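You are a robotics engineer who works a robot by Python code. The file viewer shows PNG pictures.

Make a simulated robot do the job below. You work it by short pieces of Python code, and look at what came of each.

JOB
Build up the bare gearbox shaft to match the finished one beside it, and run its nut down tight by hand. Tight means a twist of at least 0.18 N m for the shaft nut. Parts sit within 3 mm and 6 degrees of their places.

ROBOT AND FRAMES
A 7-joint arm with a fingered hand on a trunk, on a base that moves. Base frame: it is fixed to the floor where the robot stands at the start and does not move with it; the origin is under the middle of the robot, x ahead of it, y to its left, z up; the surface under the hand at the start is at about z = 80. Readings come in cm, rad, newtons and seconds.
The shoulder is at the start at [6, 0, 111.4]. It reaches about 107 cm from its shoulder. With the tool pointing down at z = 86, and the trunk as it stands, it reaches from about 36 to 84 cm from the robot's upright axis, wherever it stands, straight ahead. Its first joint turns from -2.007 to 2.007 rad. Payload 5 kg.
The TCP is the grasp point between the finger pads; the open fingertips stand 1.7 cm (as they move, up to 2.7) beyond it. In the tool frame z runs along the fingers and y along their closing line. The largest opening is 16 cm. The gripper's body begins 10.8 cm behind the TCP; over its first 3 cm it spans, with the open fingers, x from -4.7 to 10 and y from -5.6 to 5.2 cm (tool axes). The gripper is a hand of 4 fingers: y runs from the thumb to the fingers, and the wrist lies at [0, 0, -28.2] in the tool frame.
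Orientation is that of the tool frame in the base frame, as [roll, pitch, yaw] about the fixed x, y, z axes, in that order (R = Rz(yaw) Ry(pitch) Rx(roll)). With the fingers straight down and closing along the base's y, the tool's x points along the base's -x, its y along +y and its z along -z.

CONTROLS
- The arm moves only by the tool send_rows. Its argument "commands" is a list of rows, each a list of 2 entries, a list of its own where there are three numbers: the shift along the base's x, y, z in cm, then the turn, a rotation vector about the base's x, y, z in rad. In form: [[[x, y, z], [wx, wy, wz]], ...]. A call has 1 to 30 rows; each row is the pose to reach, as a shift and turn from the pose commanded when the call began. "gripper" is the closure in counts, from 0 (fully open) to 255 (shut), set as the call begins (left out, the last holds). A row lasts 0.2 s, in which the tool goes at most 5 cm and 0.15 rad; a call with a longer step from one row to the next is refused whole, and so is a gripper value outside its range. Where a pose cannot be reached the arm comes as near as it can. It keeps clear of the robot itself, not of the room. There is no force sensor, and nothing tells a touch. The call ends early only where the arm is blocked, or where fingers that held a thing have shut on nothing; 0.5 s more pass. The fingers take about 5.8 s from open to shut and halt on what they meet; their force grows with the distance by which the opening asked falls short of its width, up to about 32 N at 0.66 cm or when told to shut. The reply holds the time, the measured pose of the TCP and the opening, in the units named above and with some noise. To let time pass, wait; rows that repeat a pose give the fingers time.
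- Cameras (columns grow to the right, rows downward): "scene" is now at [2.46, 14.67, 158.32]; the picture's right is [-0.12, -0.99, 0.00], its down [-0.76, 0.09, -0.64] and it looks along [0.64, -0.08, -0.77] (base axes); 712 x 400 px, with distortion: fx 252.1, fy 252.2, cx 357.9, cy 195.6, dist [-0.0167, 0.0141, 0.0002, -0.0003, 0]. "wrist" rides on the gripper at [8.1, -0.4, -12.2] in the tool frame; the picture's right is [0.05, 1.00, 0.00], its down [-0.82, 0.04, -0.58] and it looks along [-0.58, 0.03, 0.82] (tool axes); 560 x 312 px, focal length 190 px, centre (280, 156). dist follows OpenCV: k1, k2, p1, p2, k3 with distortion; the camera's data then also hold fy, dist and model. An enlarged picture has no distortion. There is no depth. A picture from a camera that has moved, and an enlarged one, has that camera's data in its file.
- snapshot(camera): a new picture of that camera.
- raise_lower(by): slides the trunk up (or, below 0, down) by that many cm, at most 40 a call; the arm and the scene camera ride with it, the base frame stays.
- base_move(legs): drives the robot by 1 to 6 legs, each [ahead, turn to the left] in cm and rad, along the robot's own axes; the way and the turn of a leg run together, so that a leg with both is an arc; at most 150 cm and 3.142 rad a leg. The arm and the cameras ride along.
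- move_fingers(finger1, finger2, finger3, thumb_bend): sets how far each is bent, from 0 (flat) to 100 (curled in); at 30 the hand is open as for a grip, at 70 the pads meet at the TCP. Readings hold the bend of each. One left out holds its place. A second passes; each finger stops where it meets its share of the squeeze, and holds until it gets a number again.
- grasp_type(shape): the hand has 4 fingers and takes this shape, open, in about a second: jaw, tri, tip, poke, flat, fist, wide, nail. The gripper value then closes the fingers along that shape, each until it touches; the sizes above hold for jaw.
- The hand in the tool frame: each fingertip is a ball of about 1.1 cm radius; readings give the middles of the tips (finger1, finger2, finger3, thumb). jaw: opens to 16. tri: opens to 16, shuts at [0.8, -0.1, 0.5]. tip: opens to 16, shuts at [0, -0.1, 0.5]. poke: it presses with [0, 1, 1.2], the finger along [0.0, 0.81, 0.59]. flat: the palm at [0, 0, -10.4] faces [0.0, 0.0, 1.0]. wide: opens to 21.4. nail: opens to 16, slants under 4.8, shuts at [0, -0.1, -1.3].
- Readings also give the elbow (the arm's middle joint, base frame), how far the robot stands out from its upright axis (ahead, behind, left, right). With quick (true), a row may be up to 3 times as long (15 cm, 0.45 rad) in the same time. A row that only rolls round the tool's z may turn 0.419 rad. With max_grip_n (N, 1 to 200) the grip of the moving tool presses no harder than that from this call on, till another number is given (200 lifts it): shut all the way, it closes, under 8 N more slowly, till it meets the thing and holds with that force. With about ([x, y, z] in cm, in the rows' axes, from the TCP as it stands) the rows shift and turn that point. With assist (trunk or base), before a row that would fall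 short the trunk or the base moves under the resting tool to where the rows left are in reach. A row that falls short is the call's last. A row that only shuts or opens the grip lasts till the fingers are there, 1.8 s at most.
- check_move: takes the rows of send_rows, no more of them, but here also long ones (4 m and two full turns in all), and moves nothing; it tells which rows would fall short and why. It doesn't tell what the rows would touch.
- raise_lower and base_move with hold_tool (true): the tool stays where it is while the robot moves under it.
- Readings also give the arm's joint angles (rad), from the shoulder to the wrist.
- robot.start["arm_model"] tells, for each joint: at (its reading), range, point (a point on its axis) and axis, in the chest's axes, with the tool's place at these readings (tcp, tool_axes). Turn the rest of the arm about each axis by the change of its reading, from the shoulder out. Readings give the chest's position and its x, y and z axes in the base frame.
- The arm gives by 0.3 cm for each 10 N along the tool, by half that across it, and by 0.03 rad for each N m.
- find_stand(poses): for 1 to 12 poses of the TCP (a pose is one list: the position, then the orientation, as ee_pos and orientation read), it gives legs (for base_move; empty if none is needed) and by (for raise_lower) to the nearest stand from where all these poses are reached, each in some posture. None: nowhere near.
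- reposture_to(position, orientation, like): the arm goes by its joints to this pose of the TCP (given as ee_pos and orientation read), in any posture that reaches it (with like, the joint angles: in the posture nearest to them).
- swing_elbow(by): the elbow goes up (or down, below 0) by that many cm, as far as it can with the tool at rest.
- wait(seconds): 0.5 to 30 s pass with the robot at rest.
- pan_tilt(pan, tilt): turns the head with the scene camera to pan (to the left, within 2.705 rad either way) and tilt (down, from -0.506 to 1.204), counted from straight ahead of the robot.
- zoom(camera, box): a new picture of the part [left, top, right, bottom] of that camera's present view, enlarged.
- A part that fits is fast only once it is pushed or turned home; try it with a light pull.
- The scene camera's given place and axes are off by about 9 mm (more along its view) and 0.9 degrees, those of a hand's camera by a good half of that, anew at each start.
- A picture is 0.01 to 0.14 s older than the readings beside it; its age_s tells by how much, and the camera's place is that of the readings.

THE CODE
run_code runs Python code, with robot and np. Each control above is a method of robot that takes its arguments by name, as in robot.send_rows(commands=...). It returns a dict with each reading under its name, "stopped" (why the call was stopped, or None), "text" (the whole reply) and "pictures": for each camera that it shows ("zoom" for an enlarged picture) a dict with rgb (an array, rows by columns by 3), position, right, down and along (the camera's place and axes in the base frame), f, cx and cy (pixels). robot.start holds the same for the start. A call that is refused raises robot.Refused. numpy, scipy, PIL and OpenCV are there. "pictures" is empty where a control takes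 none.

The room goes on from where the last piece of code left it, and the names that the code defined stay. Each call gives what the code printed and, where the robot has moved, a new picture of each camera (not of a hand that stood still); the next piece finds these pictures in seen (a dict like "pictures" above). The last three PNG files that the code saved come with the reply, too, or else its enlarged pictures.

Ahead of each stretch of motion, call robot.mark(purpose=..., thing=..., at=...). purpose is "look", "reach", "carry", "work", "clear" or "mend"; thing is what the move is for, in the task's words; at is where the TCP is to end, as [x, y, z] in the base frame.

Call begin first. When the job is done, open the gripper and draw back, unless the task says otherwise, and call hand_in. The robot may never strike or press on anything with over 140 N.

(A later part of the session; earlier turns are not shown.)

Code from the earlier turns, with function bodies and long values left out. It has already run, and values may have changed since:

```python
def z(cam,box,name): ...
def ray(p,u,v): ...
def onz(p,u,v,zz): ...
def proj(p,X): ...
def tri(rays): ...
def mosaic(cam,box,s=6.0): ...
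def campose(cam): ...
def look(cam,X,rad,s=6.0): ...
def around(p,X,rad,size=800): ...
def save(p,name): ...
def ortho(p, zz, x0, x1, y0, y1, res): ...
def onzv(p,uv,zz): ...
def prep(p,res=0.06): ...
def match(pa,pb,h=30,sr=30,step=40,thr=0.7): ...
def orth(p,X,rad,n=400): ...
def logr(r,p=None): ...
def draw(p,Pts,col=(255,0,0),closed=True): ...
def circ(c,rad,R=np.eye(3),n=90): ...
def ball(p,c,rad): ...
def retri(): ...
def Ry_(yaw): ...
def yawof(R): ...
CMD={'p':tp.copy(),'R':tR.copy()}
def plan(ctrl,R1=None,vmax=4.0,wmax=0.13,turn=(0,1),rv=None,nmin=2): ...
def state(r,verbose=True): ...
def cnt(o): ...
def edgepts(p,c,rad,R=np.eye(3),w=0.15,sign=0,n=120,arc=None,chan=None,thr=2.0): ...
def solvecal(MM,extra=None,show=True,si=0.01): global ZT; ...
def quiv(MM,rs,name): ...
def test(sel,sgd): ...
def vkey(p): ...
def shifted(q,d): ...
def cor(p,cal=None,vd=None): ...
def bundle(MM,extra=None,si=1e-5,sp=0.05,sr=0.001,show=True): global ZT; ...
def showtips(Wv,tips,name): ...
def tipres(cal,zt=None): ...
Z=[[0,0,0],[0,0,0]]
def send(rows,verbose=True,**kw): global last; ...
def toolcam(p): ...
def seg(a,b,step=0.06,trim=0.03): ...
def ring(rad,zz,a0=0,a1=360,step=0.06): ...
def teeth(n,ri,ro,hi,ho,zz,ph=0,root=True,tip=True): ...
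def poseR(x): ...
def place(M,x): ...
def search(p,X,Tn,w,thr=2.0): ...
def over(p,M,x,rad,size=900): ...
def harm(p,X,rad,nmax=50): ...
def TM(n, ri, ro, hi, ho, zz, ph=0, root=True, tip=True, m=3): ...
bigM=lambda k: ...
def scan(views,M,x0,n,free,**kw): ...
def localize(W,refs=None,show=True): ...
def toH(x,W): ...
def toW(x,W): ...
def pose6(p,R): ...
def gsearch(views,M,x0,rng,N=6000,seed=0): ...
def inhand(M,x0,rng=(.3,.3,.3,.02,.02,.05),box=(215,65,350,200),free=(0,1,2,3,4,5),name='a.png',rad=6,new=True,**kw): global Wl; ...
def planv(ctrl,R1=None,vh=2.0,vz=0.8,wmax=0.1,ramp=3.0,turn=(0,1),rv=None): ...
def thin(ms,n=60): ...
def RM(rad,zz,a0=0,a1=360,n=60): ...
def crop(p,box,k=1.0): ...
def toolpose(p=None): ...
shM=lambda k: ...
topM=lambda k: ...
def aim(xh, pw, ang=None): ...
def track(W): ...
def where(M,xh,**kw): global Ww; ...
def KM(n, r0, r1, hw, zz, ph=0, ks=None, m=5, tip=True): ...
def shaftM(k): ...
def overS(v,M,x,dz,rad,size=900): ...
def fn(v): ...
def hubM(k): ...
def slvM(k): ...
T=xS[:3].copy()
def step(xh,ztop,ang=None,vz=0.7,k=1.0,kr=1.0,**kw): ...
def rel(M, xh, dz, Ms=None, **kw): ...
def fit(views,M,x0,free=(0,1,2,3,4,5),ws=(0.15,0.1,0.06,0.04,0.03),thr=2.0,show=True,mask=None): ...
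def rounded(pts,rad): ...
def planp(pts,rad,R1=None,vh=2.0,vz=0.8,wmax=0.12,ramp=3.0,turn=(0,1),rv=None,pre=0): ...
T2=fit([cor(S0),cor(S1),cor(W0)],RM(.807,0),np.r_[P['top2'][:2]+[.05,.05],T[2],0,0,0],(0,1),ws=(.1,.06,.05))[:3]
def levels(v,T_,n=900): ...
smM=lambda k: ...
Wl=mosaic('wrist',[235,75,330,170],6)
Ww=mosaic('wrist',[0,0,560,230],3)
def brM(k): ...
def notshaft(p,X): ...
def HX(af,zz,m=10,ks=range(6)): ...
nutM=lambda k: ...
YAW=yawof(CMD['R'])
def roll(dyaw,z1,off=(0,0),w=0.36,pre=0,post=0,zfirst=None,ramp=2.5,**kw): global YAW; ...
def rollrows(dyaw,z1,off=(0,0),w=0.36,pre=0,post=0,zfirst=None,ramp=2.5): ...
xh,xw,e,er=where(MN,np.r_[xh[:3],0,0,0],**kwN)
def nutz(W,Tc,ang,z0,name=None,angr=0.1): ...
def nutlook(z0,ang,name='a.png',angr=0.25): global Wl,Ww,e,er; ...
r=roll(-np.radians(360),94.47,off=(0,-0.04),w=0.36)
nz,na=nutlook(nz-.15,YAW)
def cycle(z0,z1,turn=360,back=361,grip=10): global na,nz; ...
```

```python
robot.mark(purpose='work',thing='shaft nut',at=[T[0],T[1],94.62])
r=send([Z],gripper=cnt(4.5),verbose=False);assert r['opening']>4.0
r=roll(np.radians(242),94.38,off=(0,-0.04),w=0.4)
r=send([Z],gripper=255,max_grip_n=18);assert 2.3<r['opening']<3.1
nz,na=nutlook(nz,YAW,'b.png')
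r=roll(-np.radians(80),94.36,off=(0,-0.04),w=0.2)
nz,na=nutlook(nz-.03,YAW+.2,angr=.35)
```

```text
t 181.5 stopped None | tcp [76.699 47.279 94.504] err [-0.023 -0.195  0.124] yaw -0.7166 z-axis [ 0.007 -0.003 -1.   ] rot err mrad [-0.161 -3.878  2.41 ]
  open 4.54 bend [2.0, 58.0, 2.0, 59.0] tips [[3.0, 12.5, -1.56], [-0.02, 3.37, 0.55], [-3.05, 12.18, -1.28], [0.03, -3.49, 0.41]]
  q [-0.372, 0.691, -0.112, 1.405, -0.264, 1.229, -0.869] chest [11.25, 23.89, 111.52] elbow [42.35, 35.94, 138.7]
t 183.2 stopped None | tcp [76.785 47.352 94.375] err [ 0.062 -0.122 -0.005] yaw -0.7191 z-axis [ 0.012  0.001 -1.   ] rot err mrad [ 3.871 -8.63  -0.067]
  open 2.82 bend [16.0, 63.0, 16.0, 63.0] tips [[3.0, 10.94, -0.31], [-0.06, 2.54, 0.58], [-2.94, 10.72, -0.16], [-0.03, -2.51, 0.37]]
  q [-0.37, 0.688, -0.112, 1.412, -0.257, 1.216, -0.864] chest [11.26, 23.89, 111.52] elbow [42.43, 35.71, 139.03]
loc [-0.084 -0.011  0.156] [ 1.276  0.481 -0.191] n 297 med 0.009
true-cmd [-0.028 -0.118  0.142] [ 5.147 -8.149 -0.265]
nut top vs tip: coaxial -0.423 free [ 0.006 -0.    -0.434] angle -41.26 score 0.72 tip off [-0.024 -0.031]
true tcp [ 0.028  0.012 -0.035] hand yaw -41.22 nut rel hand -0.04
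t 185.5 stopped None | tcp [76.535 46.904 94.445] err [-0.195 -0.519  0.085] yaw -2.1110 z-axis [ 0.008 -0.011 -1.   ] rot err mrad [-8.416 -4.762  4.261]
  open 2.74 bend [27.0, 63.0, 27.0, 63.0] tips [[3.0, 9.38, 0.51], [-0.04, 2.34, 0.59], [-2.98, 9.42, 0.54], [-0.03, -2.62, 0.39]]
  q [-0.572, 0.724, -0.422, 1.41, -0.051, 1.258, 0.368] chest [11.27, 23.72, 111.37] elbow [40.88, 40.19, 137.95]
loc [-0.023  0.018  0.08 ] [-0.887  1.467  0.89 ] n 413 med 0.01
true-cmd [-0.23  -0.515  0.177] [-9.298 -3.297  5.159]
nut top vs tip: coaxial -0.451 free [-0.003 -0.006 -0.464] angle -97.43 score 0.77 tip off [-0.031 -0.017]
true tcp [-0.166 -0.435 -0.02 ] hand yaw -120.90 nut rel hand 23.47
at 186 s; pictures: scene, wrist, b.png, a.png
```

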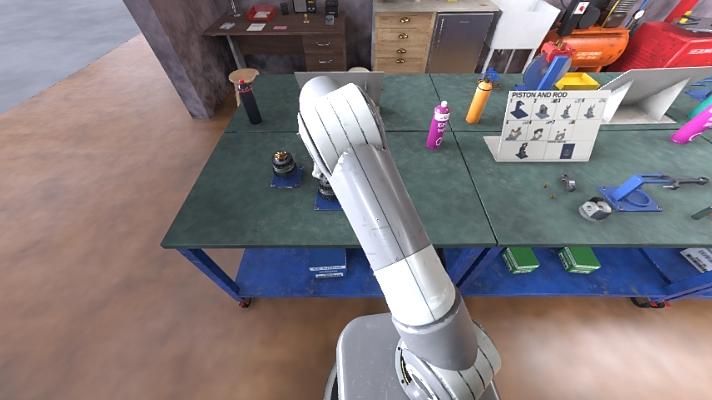

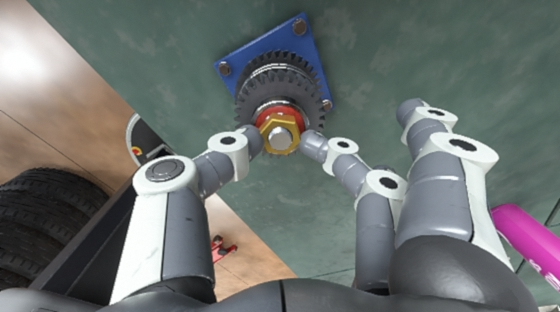

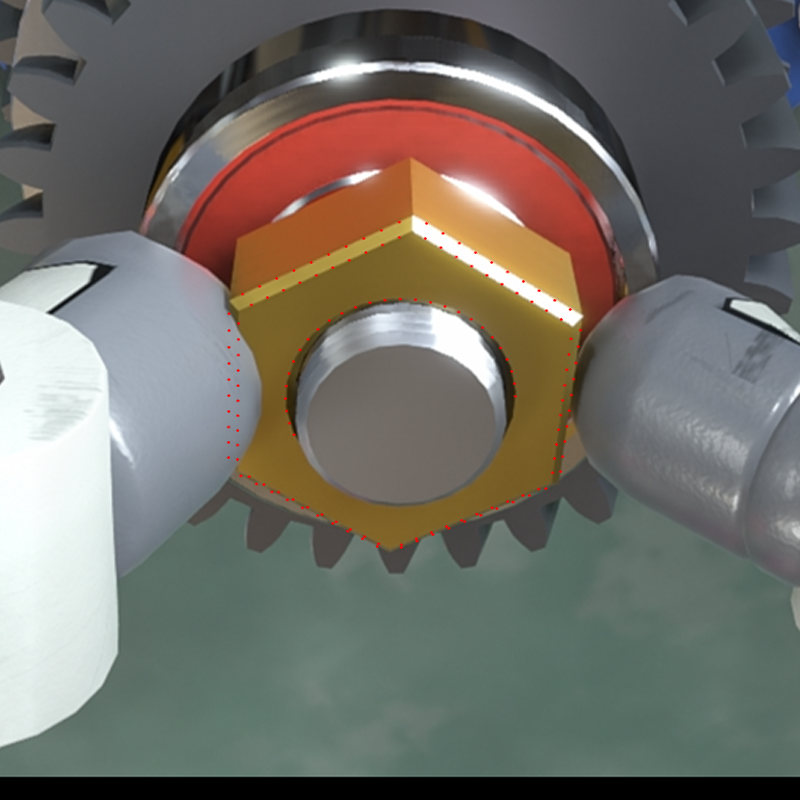

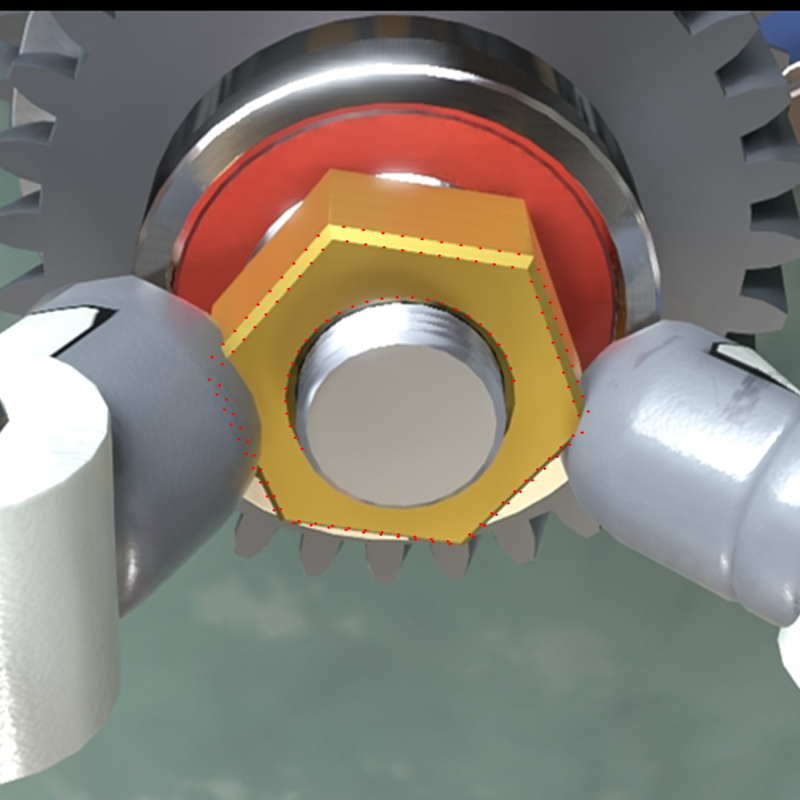

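```python
robot.mark(purpose='work',thing='shaft nut',at=[T[0],T[1],94.65])
r=send([Z],gripper=cnt(4.2));assert r['opening']>3.8
r=roll(np.radians(24),94.52,off=(0,-0.04),w=0.2)
nz,na=nutlook(nz,YAW,'b.png')
r=send([Z],gripper=255,max_grip_n=25)
nz,na=nutlook(nz,YAW,'a.png')
```

```text
t 186.8 stopped None | tcp [76.84  47.33  94.532] err [ 0.11  -0.093  0.172] yaw -2.1136 z-axis [ 0.007 -0.007 -1.   ] rot err mrad [-4.581 -3.411  1.754]
  open 4.11 bend [4.0, 59.0, 5.0, 60.0] tips [[2.99, 12.19, -1.2], [0.05, 3.23, 0.68], [-3.02, 12.07, -1.21], [-0.06, -3.38, 0.41]]
  q [-0.572, 0.73, -0.421, 1.396, -0.047, 1.267, 0.372] chest [11.18, 23.75, 111.47] elbow [41.08, 40.45, 138.17]
t 188.1 stopped None | tcp [76.779 47.398 94.64 ] err [ 0.043 -0.041  0.12 ] yaw -1.6928 z-axis [ 0.001 -0.001 -1.   ] rot err mrad [1.803 1.596 3.645]
  open 4.11 bend [2.0, 59.0, 2.0, 60.0] tips [[2.94, 12.36, -1.4], [0.05, 3.23, 0.68], [-3.01, 12.44, -1.51], [-0.06, -3.38, 0.41]]
  q [-0.522, 0.717, -0.346, 1.396, -0.096, 1.26, -0.017] chest [11.23, 23.74, 111.61] elbow [41.46, 38.87, 138.18]
loc [-0.029 -0.019  0.051] [-1.067  0.447 -1.913] n 539 med 0.008
true-cmd [-0.007 -0.073  0.18 ] [0.739 2.044 1.731]
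nut top vs tip: coaxial -0.446 free [-0.001 -0.009 -0.462] angle -97.39 score 0.80 tip off [-0.027 -0.012]
true tcp [0.063 0.022 0.143] hand yaw -97.10 nut rel hand -0.29
t 189.6 stopped None | tcp [76.789 47.427 94.651] err [ 0.054 -0.012  0.131] yaw -1.6955 z-axis [ 0.002 -0.001 -1.   ] rot err mrad [1.602 0.603 0.984]
  open 2.45 bend [7.0, 64.0, 10.0, 64.0] tips [[2.99, 11.9, -1.07], [0.01, 2.2, 0.51], [-2.98, 11.62, -0.79], [0.07, -2.59, 0.43]]
  q [-0.522, 0.716, -0.347, 1.396, -0.096, 1.26, -0.014] chest [11.24, 23.76, 111.61] elbow [41.28, 39.04, 138.29]
loc [-0.038 -0.031  0.065] [-0.74   0.53  -2.286] n 529 med 0.008
true-cmd [-0.01  -0.052  0.203] [ 0.862  1.131 -1.302]
nut top vs tip: coaxial -0.445 free [-0.    -0.014 -0.47 ] angle -97.35 score 0.66 tip off [-0.027 -0.016]
true tcp [0.06  0.043 0.166] hand yaw -97.27 nut rel hand -0.08
at 190 s; pictures: scene, wrist, b.png, a.png
```

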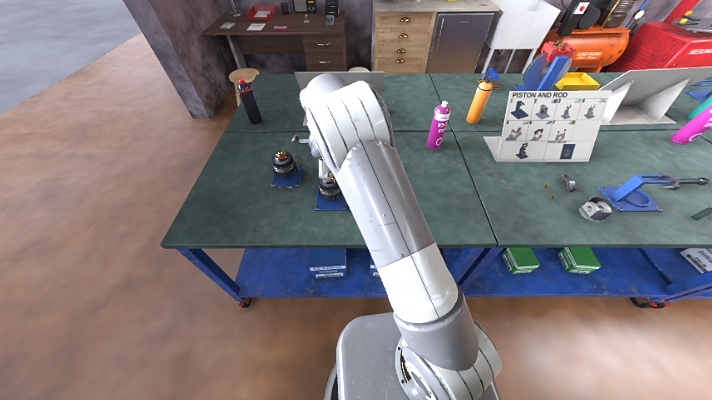

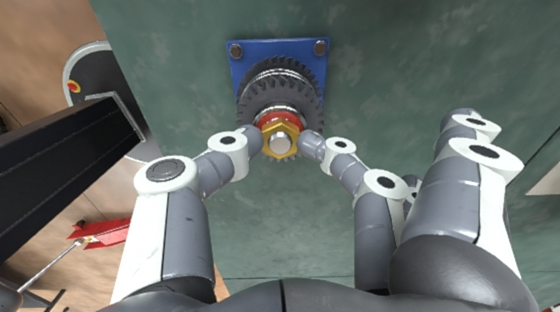

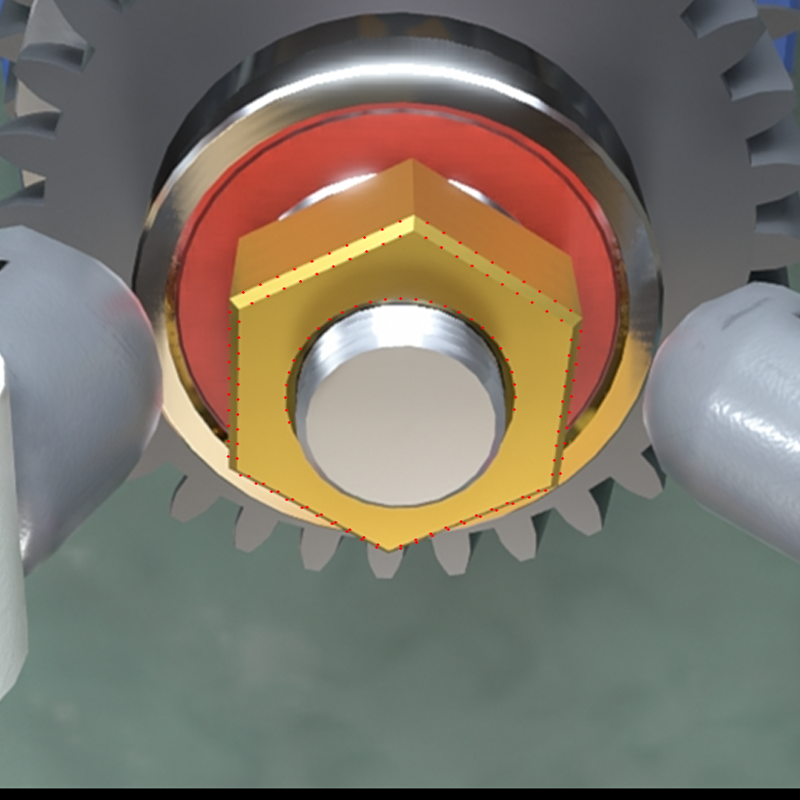

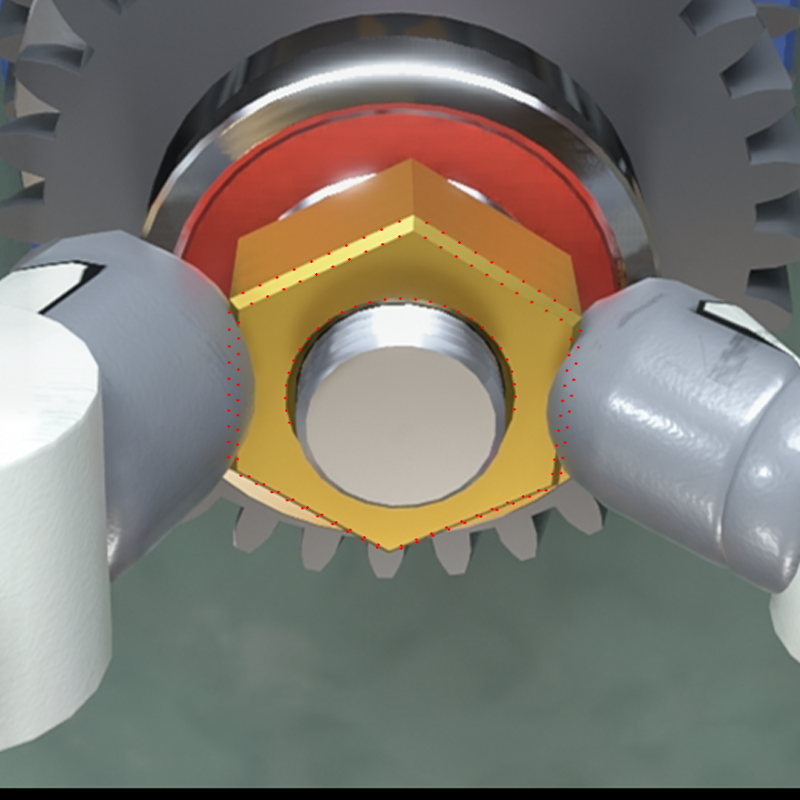

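```python
r=roll(-np.radians(15),94.45,off=(0,-0.04),w=0.07,post=1)
nz,na=nutlook(nz,YAW+.15,'a.png')
```

```text
t 191.7 stopped None | tcp [76.669 47.294 94.705] err [-0.064 -0.135  0.255] yaw -1.9508 z-axis [ 0.005 -0.002 -1.   ] rot err mrad [ 0.89  -1.698  7.423]
  open 2.4 bend [24.0, 64.0, 23.0, 64.0] tips [[2.96, 9.8, 0.3], [0.01, 2.2, 0.51], [-3.05, 9.93, 0.21], [0.01, -2.51, 0.38]]
  q [-0.56, 0.726, -0.403, 1.398, -0.052, 1.265, 0.211] chest [11.22, 23.76, 111.61] elbow [40.72, 39.97, 138.26]
loc [ 0.069  0.114 -0.002] [ 0.856  1.084 -1.452] n 439 med 0.009
true-cmd [-0.019 -0.007  0.249] [ 1.748 -0.618  5.97 ]
nut top vs tip: coaxial -0.446 free [-0.003 -0.011 -0.467] angle -104.67 score 0.63 tip off [-0.031 -0.017]
true tcp [0.048 0.078 0.143] hand yaw -111.86 nut rel hand 7.19
at 192 s; pictures: scene, wrist, a.png
```

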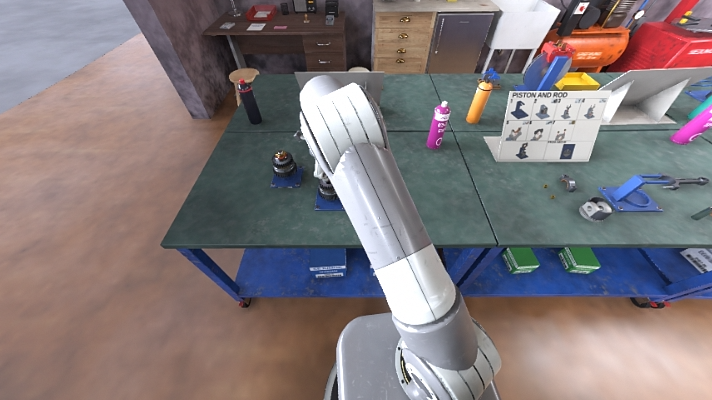

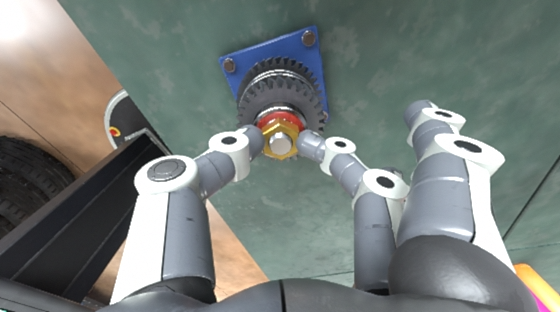

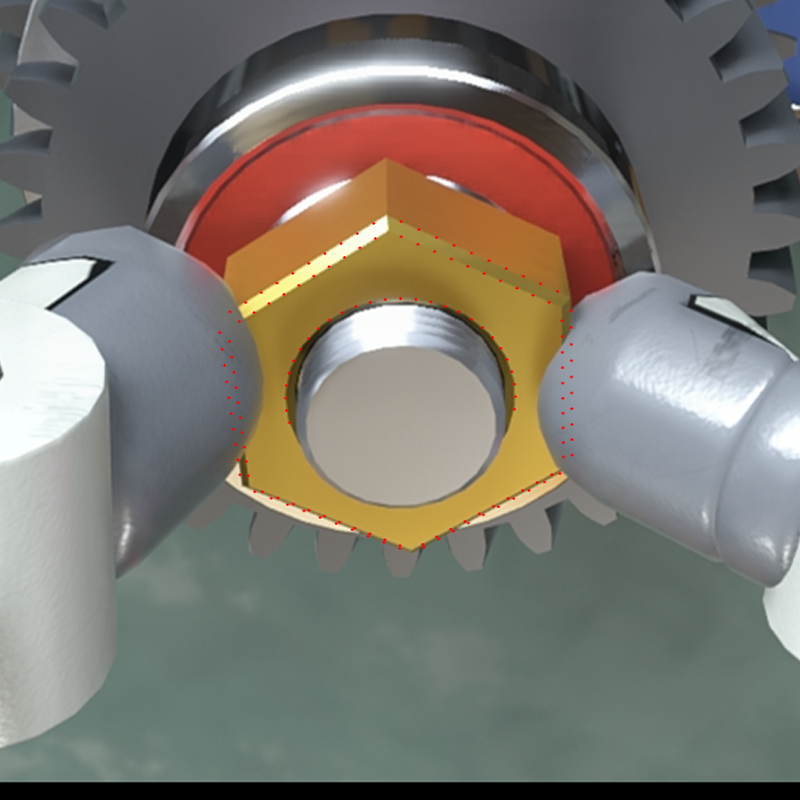

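```python
r=roll(-np.radians(12),94.40,off=(0,-0.04),w=0.07,post=1,max_grip_n=30)
nz,na=nutlook(nz,YAW+.25,'a.png')
```

```text
t 193.2 stopped None | tcp [76.699 47.214 94.769] err [-0.03  -0.208  0.369] yaw -2.1388 z-axis [ 0.002  0.002 -1.   ] rot err mrad [ 3.942  1.532 28.923]
  open 2.44 bend [26.0, 64.0, 27.0, 63.0] tips [[3.04, 9.55, 0.5], [-0.02, 2.33, 0.56], [-3.0, 9.54, 0.39], [0.01, -2.51, 0.38]]
  q [-0.583, 0.735, -0.445, 1.396, -0.023, 1.278, 0.372] chest [11.2, 23.75, 111.61] elbow [41.01, 40.35, 137.8]
loc [ 0.015  0.199 -0.003] [ 0.53   0.029 -0.565] n 459 med 0.008
true-cmd [-0.019  0.     0.362] [ 4.473  1.553 28.358]
nut top vs tip: coaxial -0.453 free [-0.001 -0.003 -0.46 ] angle -105.90 score 0.63 tip off [-0.033 -0.02 ]
true tcp [0.044 0.078 0.205] hand yaw -122.57 nut rel hand 16.68
at 193 s; pictures: scene, wrist, a.png
```

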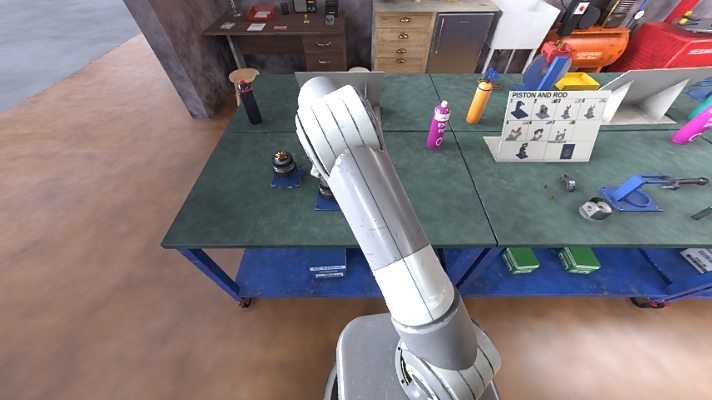

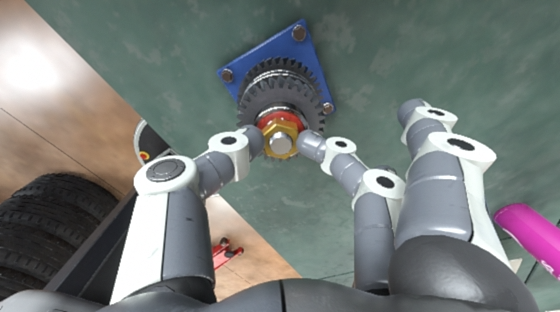

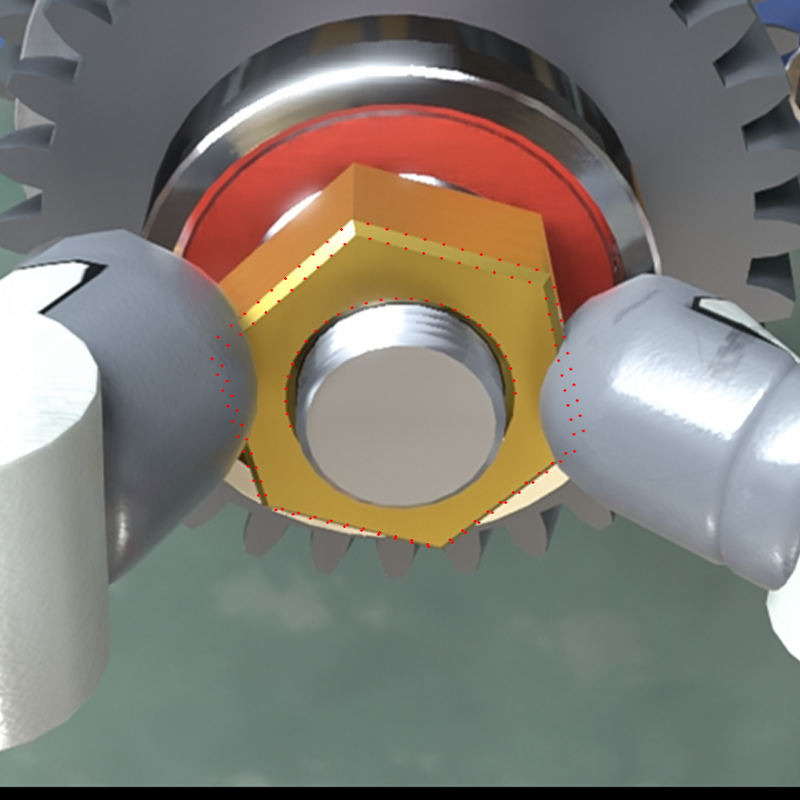

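```python
c=CMD['p'].copy();tgt=[70,29,108]
robot.mark(purpose='clear',thing='shaft nut',at=tgt)
r=send([Z],gripper=cnt(5.5));assert r['opening']>4.8
nz,na=nutlook(nz,na,'a.png',angr=.1)
rows=plan([[c[0],c[1],106],tgt],vmax=3.0)
ck=robot.check_move(commands=rows)['text'];assert 'every row' in ck,ck
r=send(rows,gripper=cnt(11))
Sf=mosaic('scene',[255,135,365,220]);save(crop(Sf,[0,0,660,510],1.8),'b.png')
save(np.hstack([levels(Sf,T2),levels(Sf,T)]),'c.png')
```

```text
t 194.7 stopped None | tcp [76.643 47.342 94.636] err [-0.086 -0.08   0.236] yaw -2.1639 z-axis [ 0.004  0.    -1.   ] rot err mrad [ 2.761 -1.053  3.754]
  open 5.57 bend [3.0, 56.0, 2.0, 56.0] tips [[2.99, 12.27, -1.34], [-0.01, 3.85, 0.56], [-2.95, 12.48, -1.43], [0.06, -4.04, 0.42]]
  q [-0.588, 0.737, -0.452, 1.398, -0.017, 1.272, 0.396] chest [11.25, 23.76, 111.61] elbow [40.84, 40.53, 137.82]
loc [ 0.156  0.053 -0.051] [-0.498  0.621 -0.365] n 336 med 0.008
true-cmd [ 0.06  -0.032  0.192] [ 2.264 -0.432  3.388]
nut top vs tip: coaxial -0.454 free [-0.007 -0.009 -0.476] angle -105.71 score 0.82 tip off [-0.032 -0.022]
true tcp [0.123 0.046 0.035] hand yaw -124.01 nut rel hand 18.30
t 197.6 stopped None | tcp [ 70.179  28.844 108.095] err [ 0.179 -0.156  0.095] yaw -2.1650 z-axis [ 0.004  0.002 -1.   ] rot err mrad [ 4.236 -1.324  2.723]
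  open 10.9 bend [2.0, 43.0, 2.0, 43.0] tips [[2.97, 12.54, -1.51], [0.06, 6.55, 0.71], [-3.01, 12.24, -1.36], [0.0, -6.73, 0.41]]
  q [-0.457, 0.335, -0.55, 1.658, -0.22, 1.415, 0.129] chest [11.25, 23.75, 111.61] elbow [32.07, 30.46, 146.83]
at 198 s; pictures: scene, wrist, a.png, b.png, c.png
```

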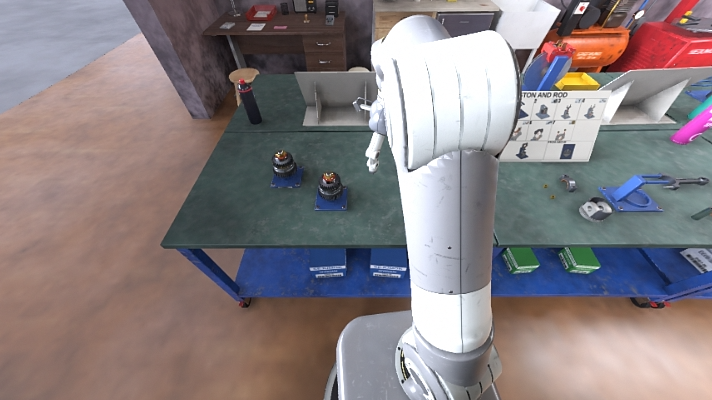

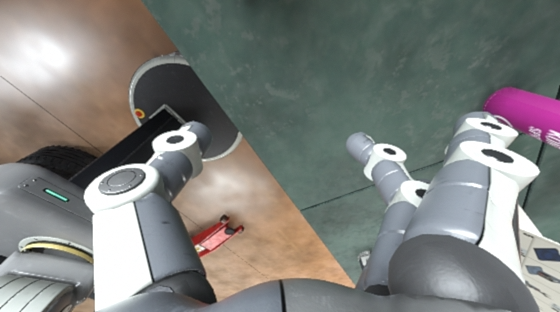

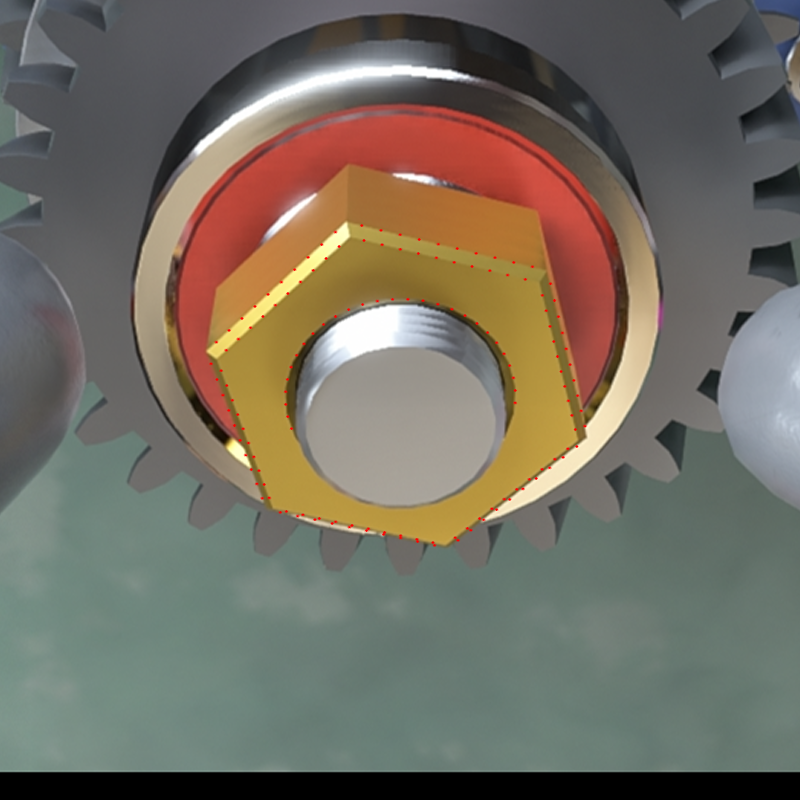

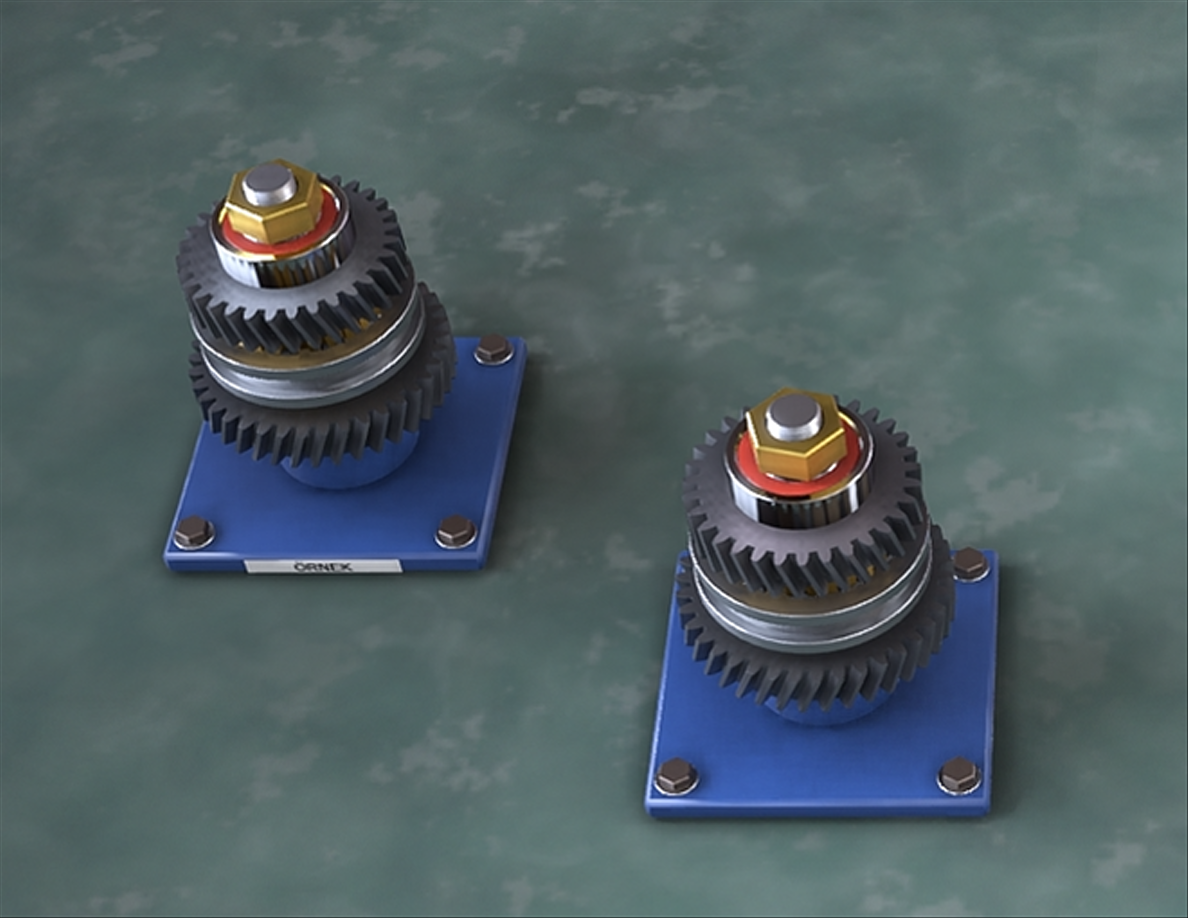

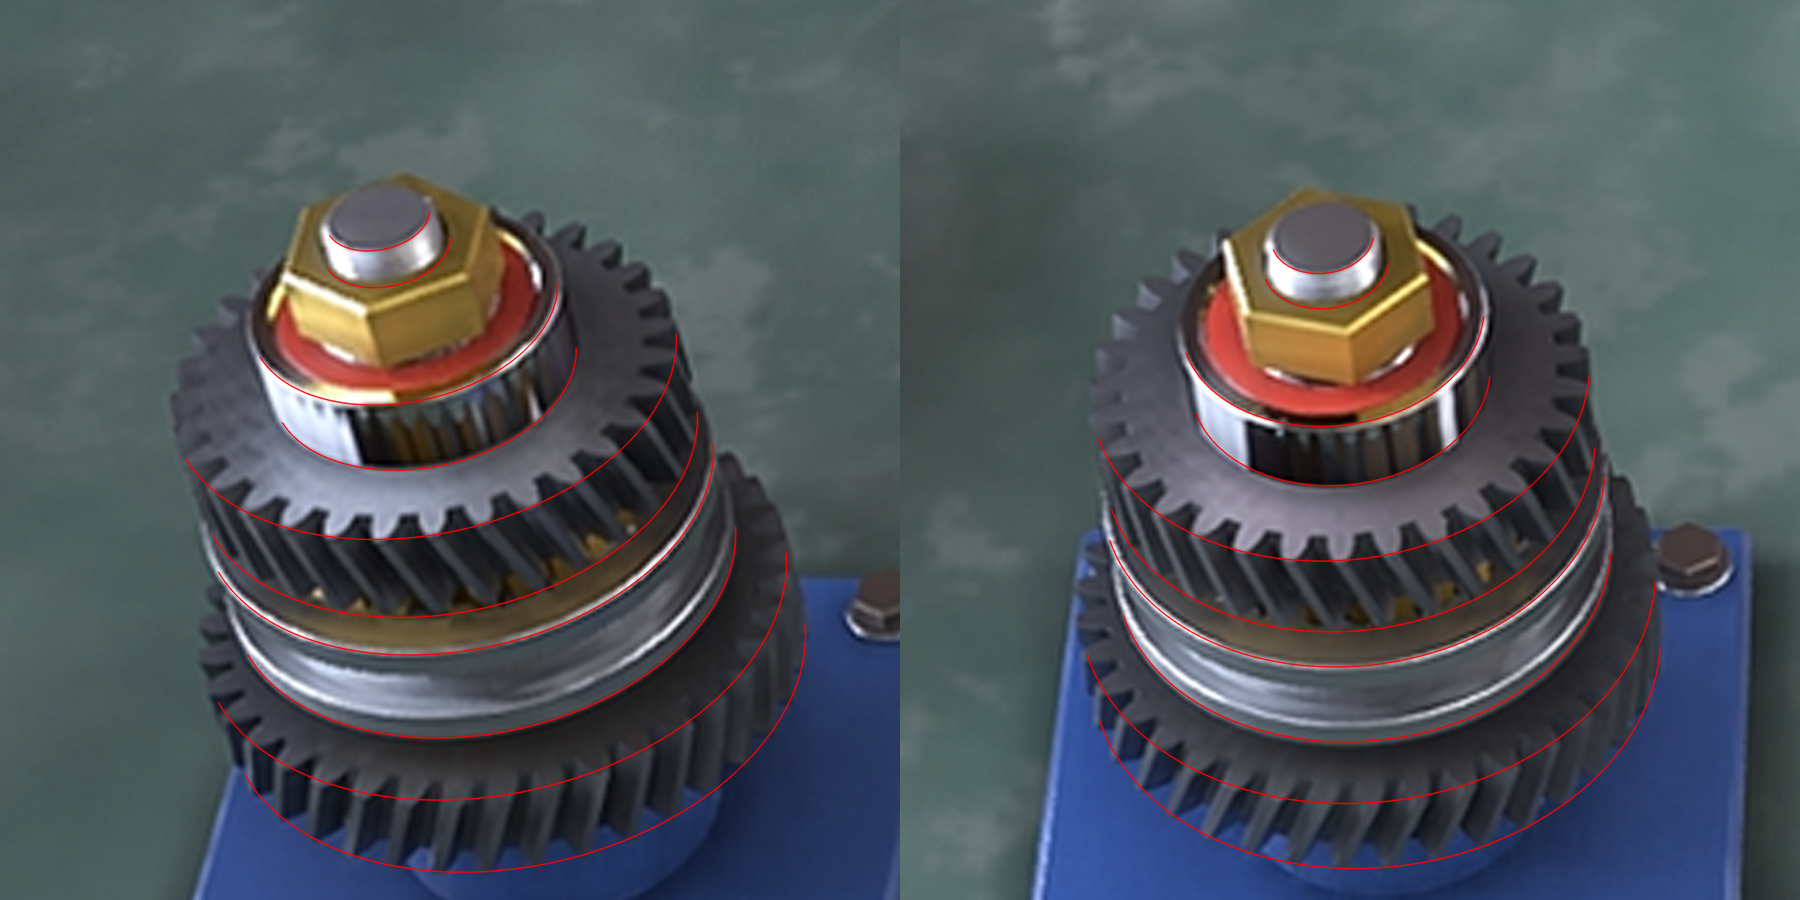

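Request:
hand_in()

```text
Handed in.
```

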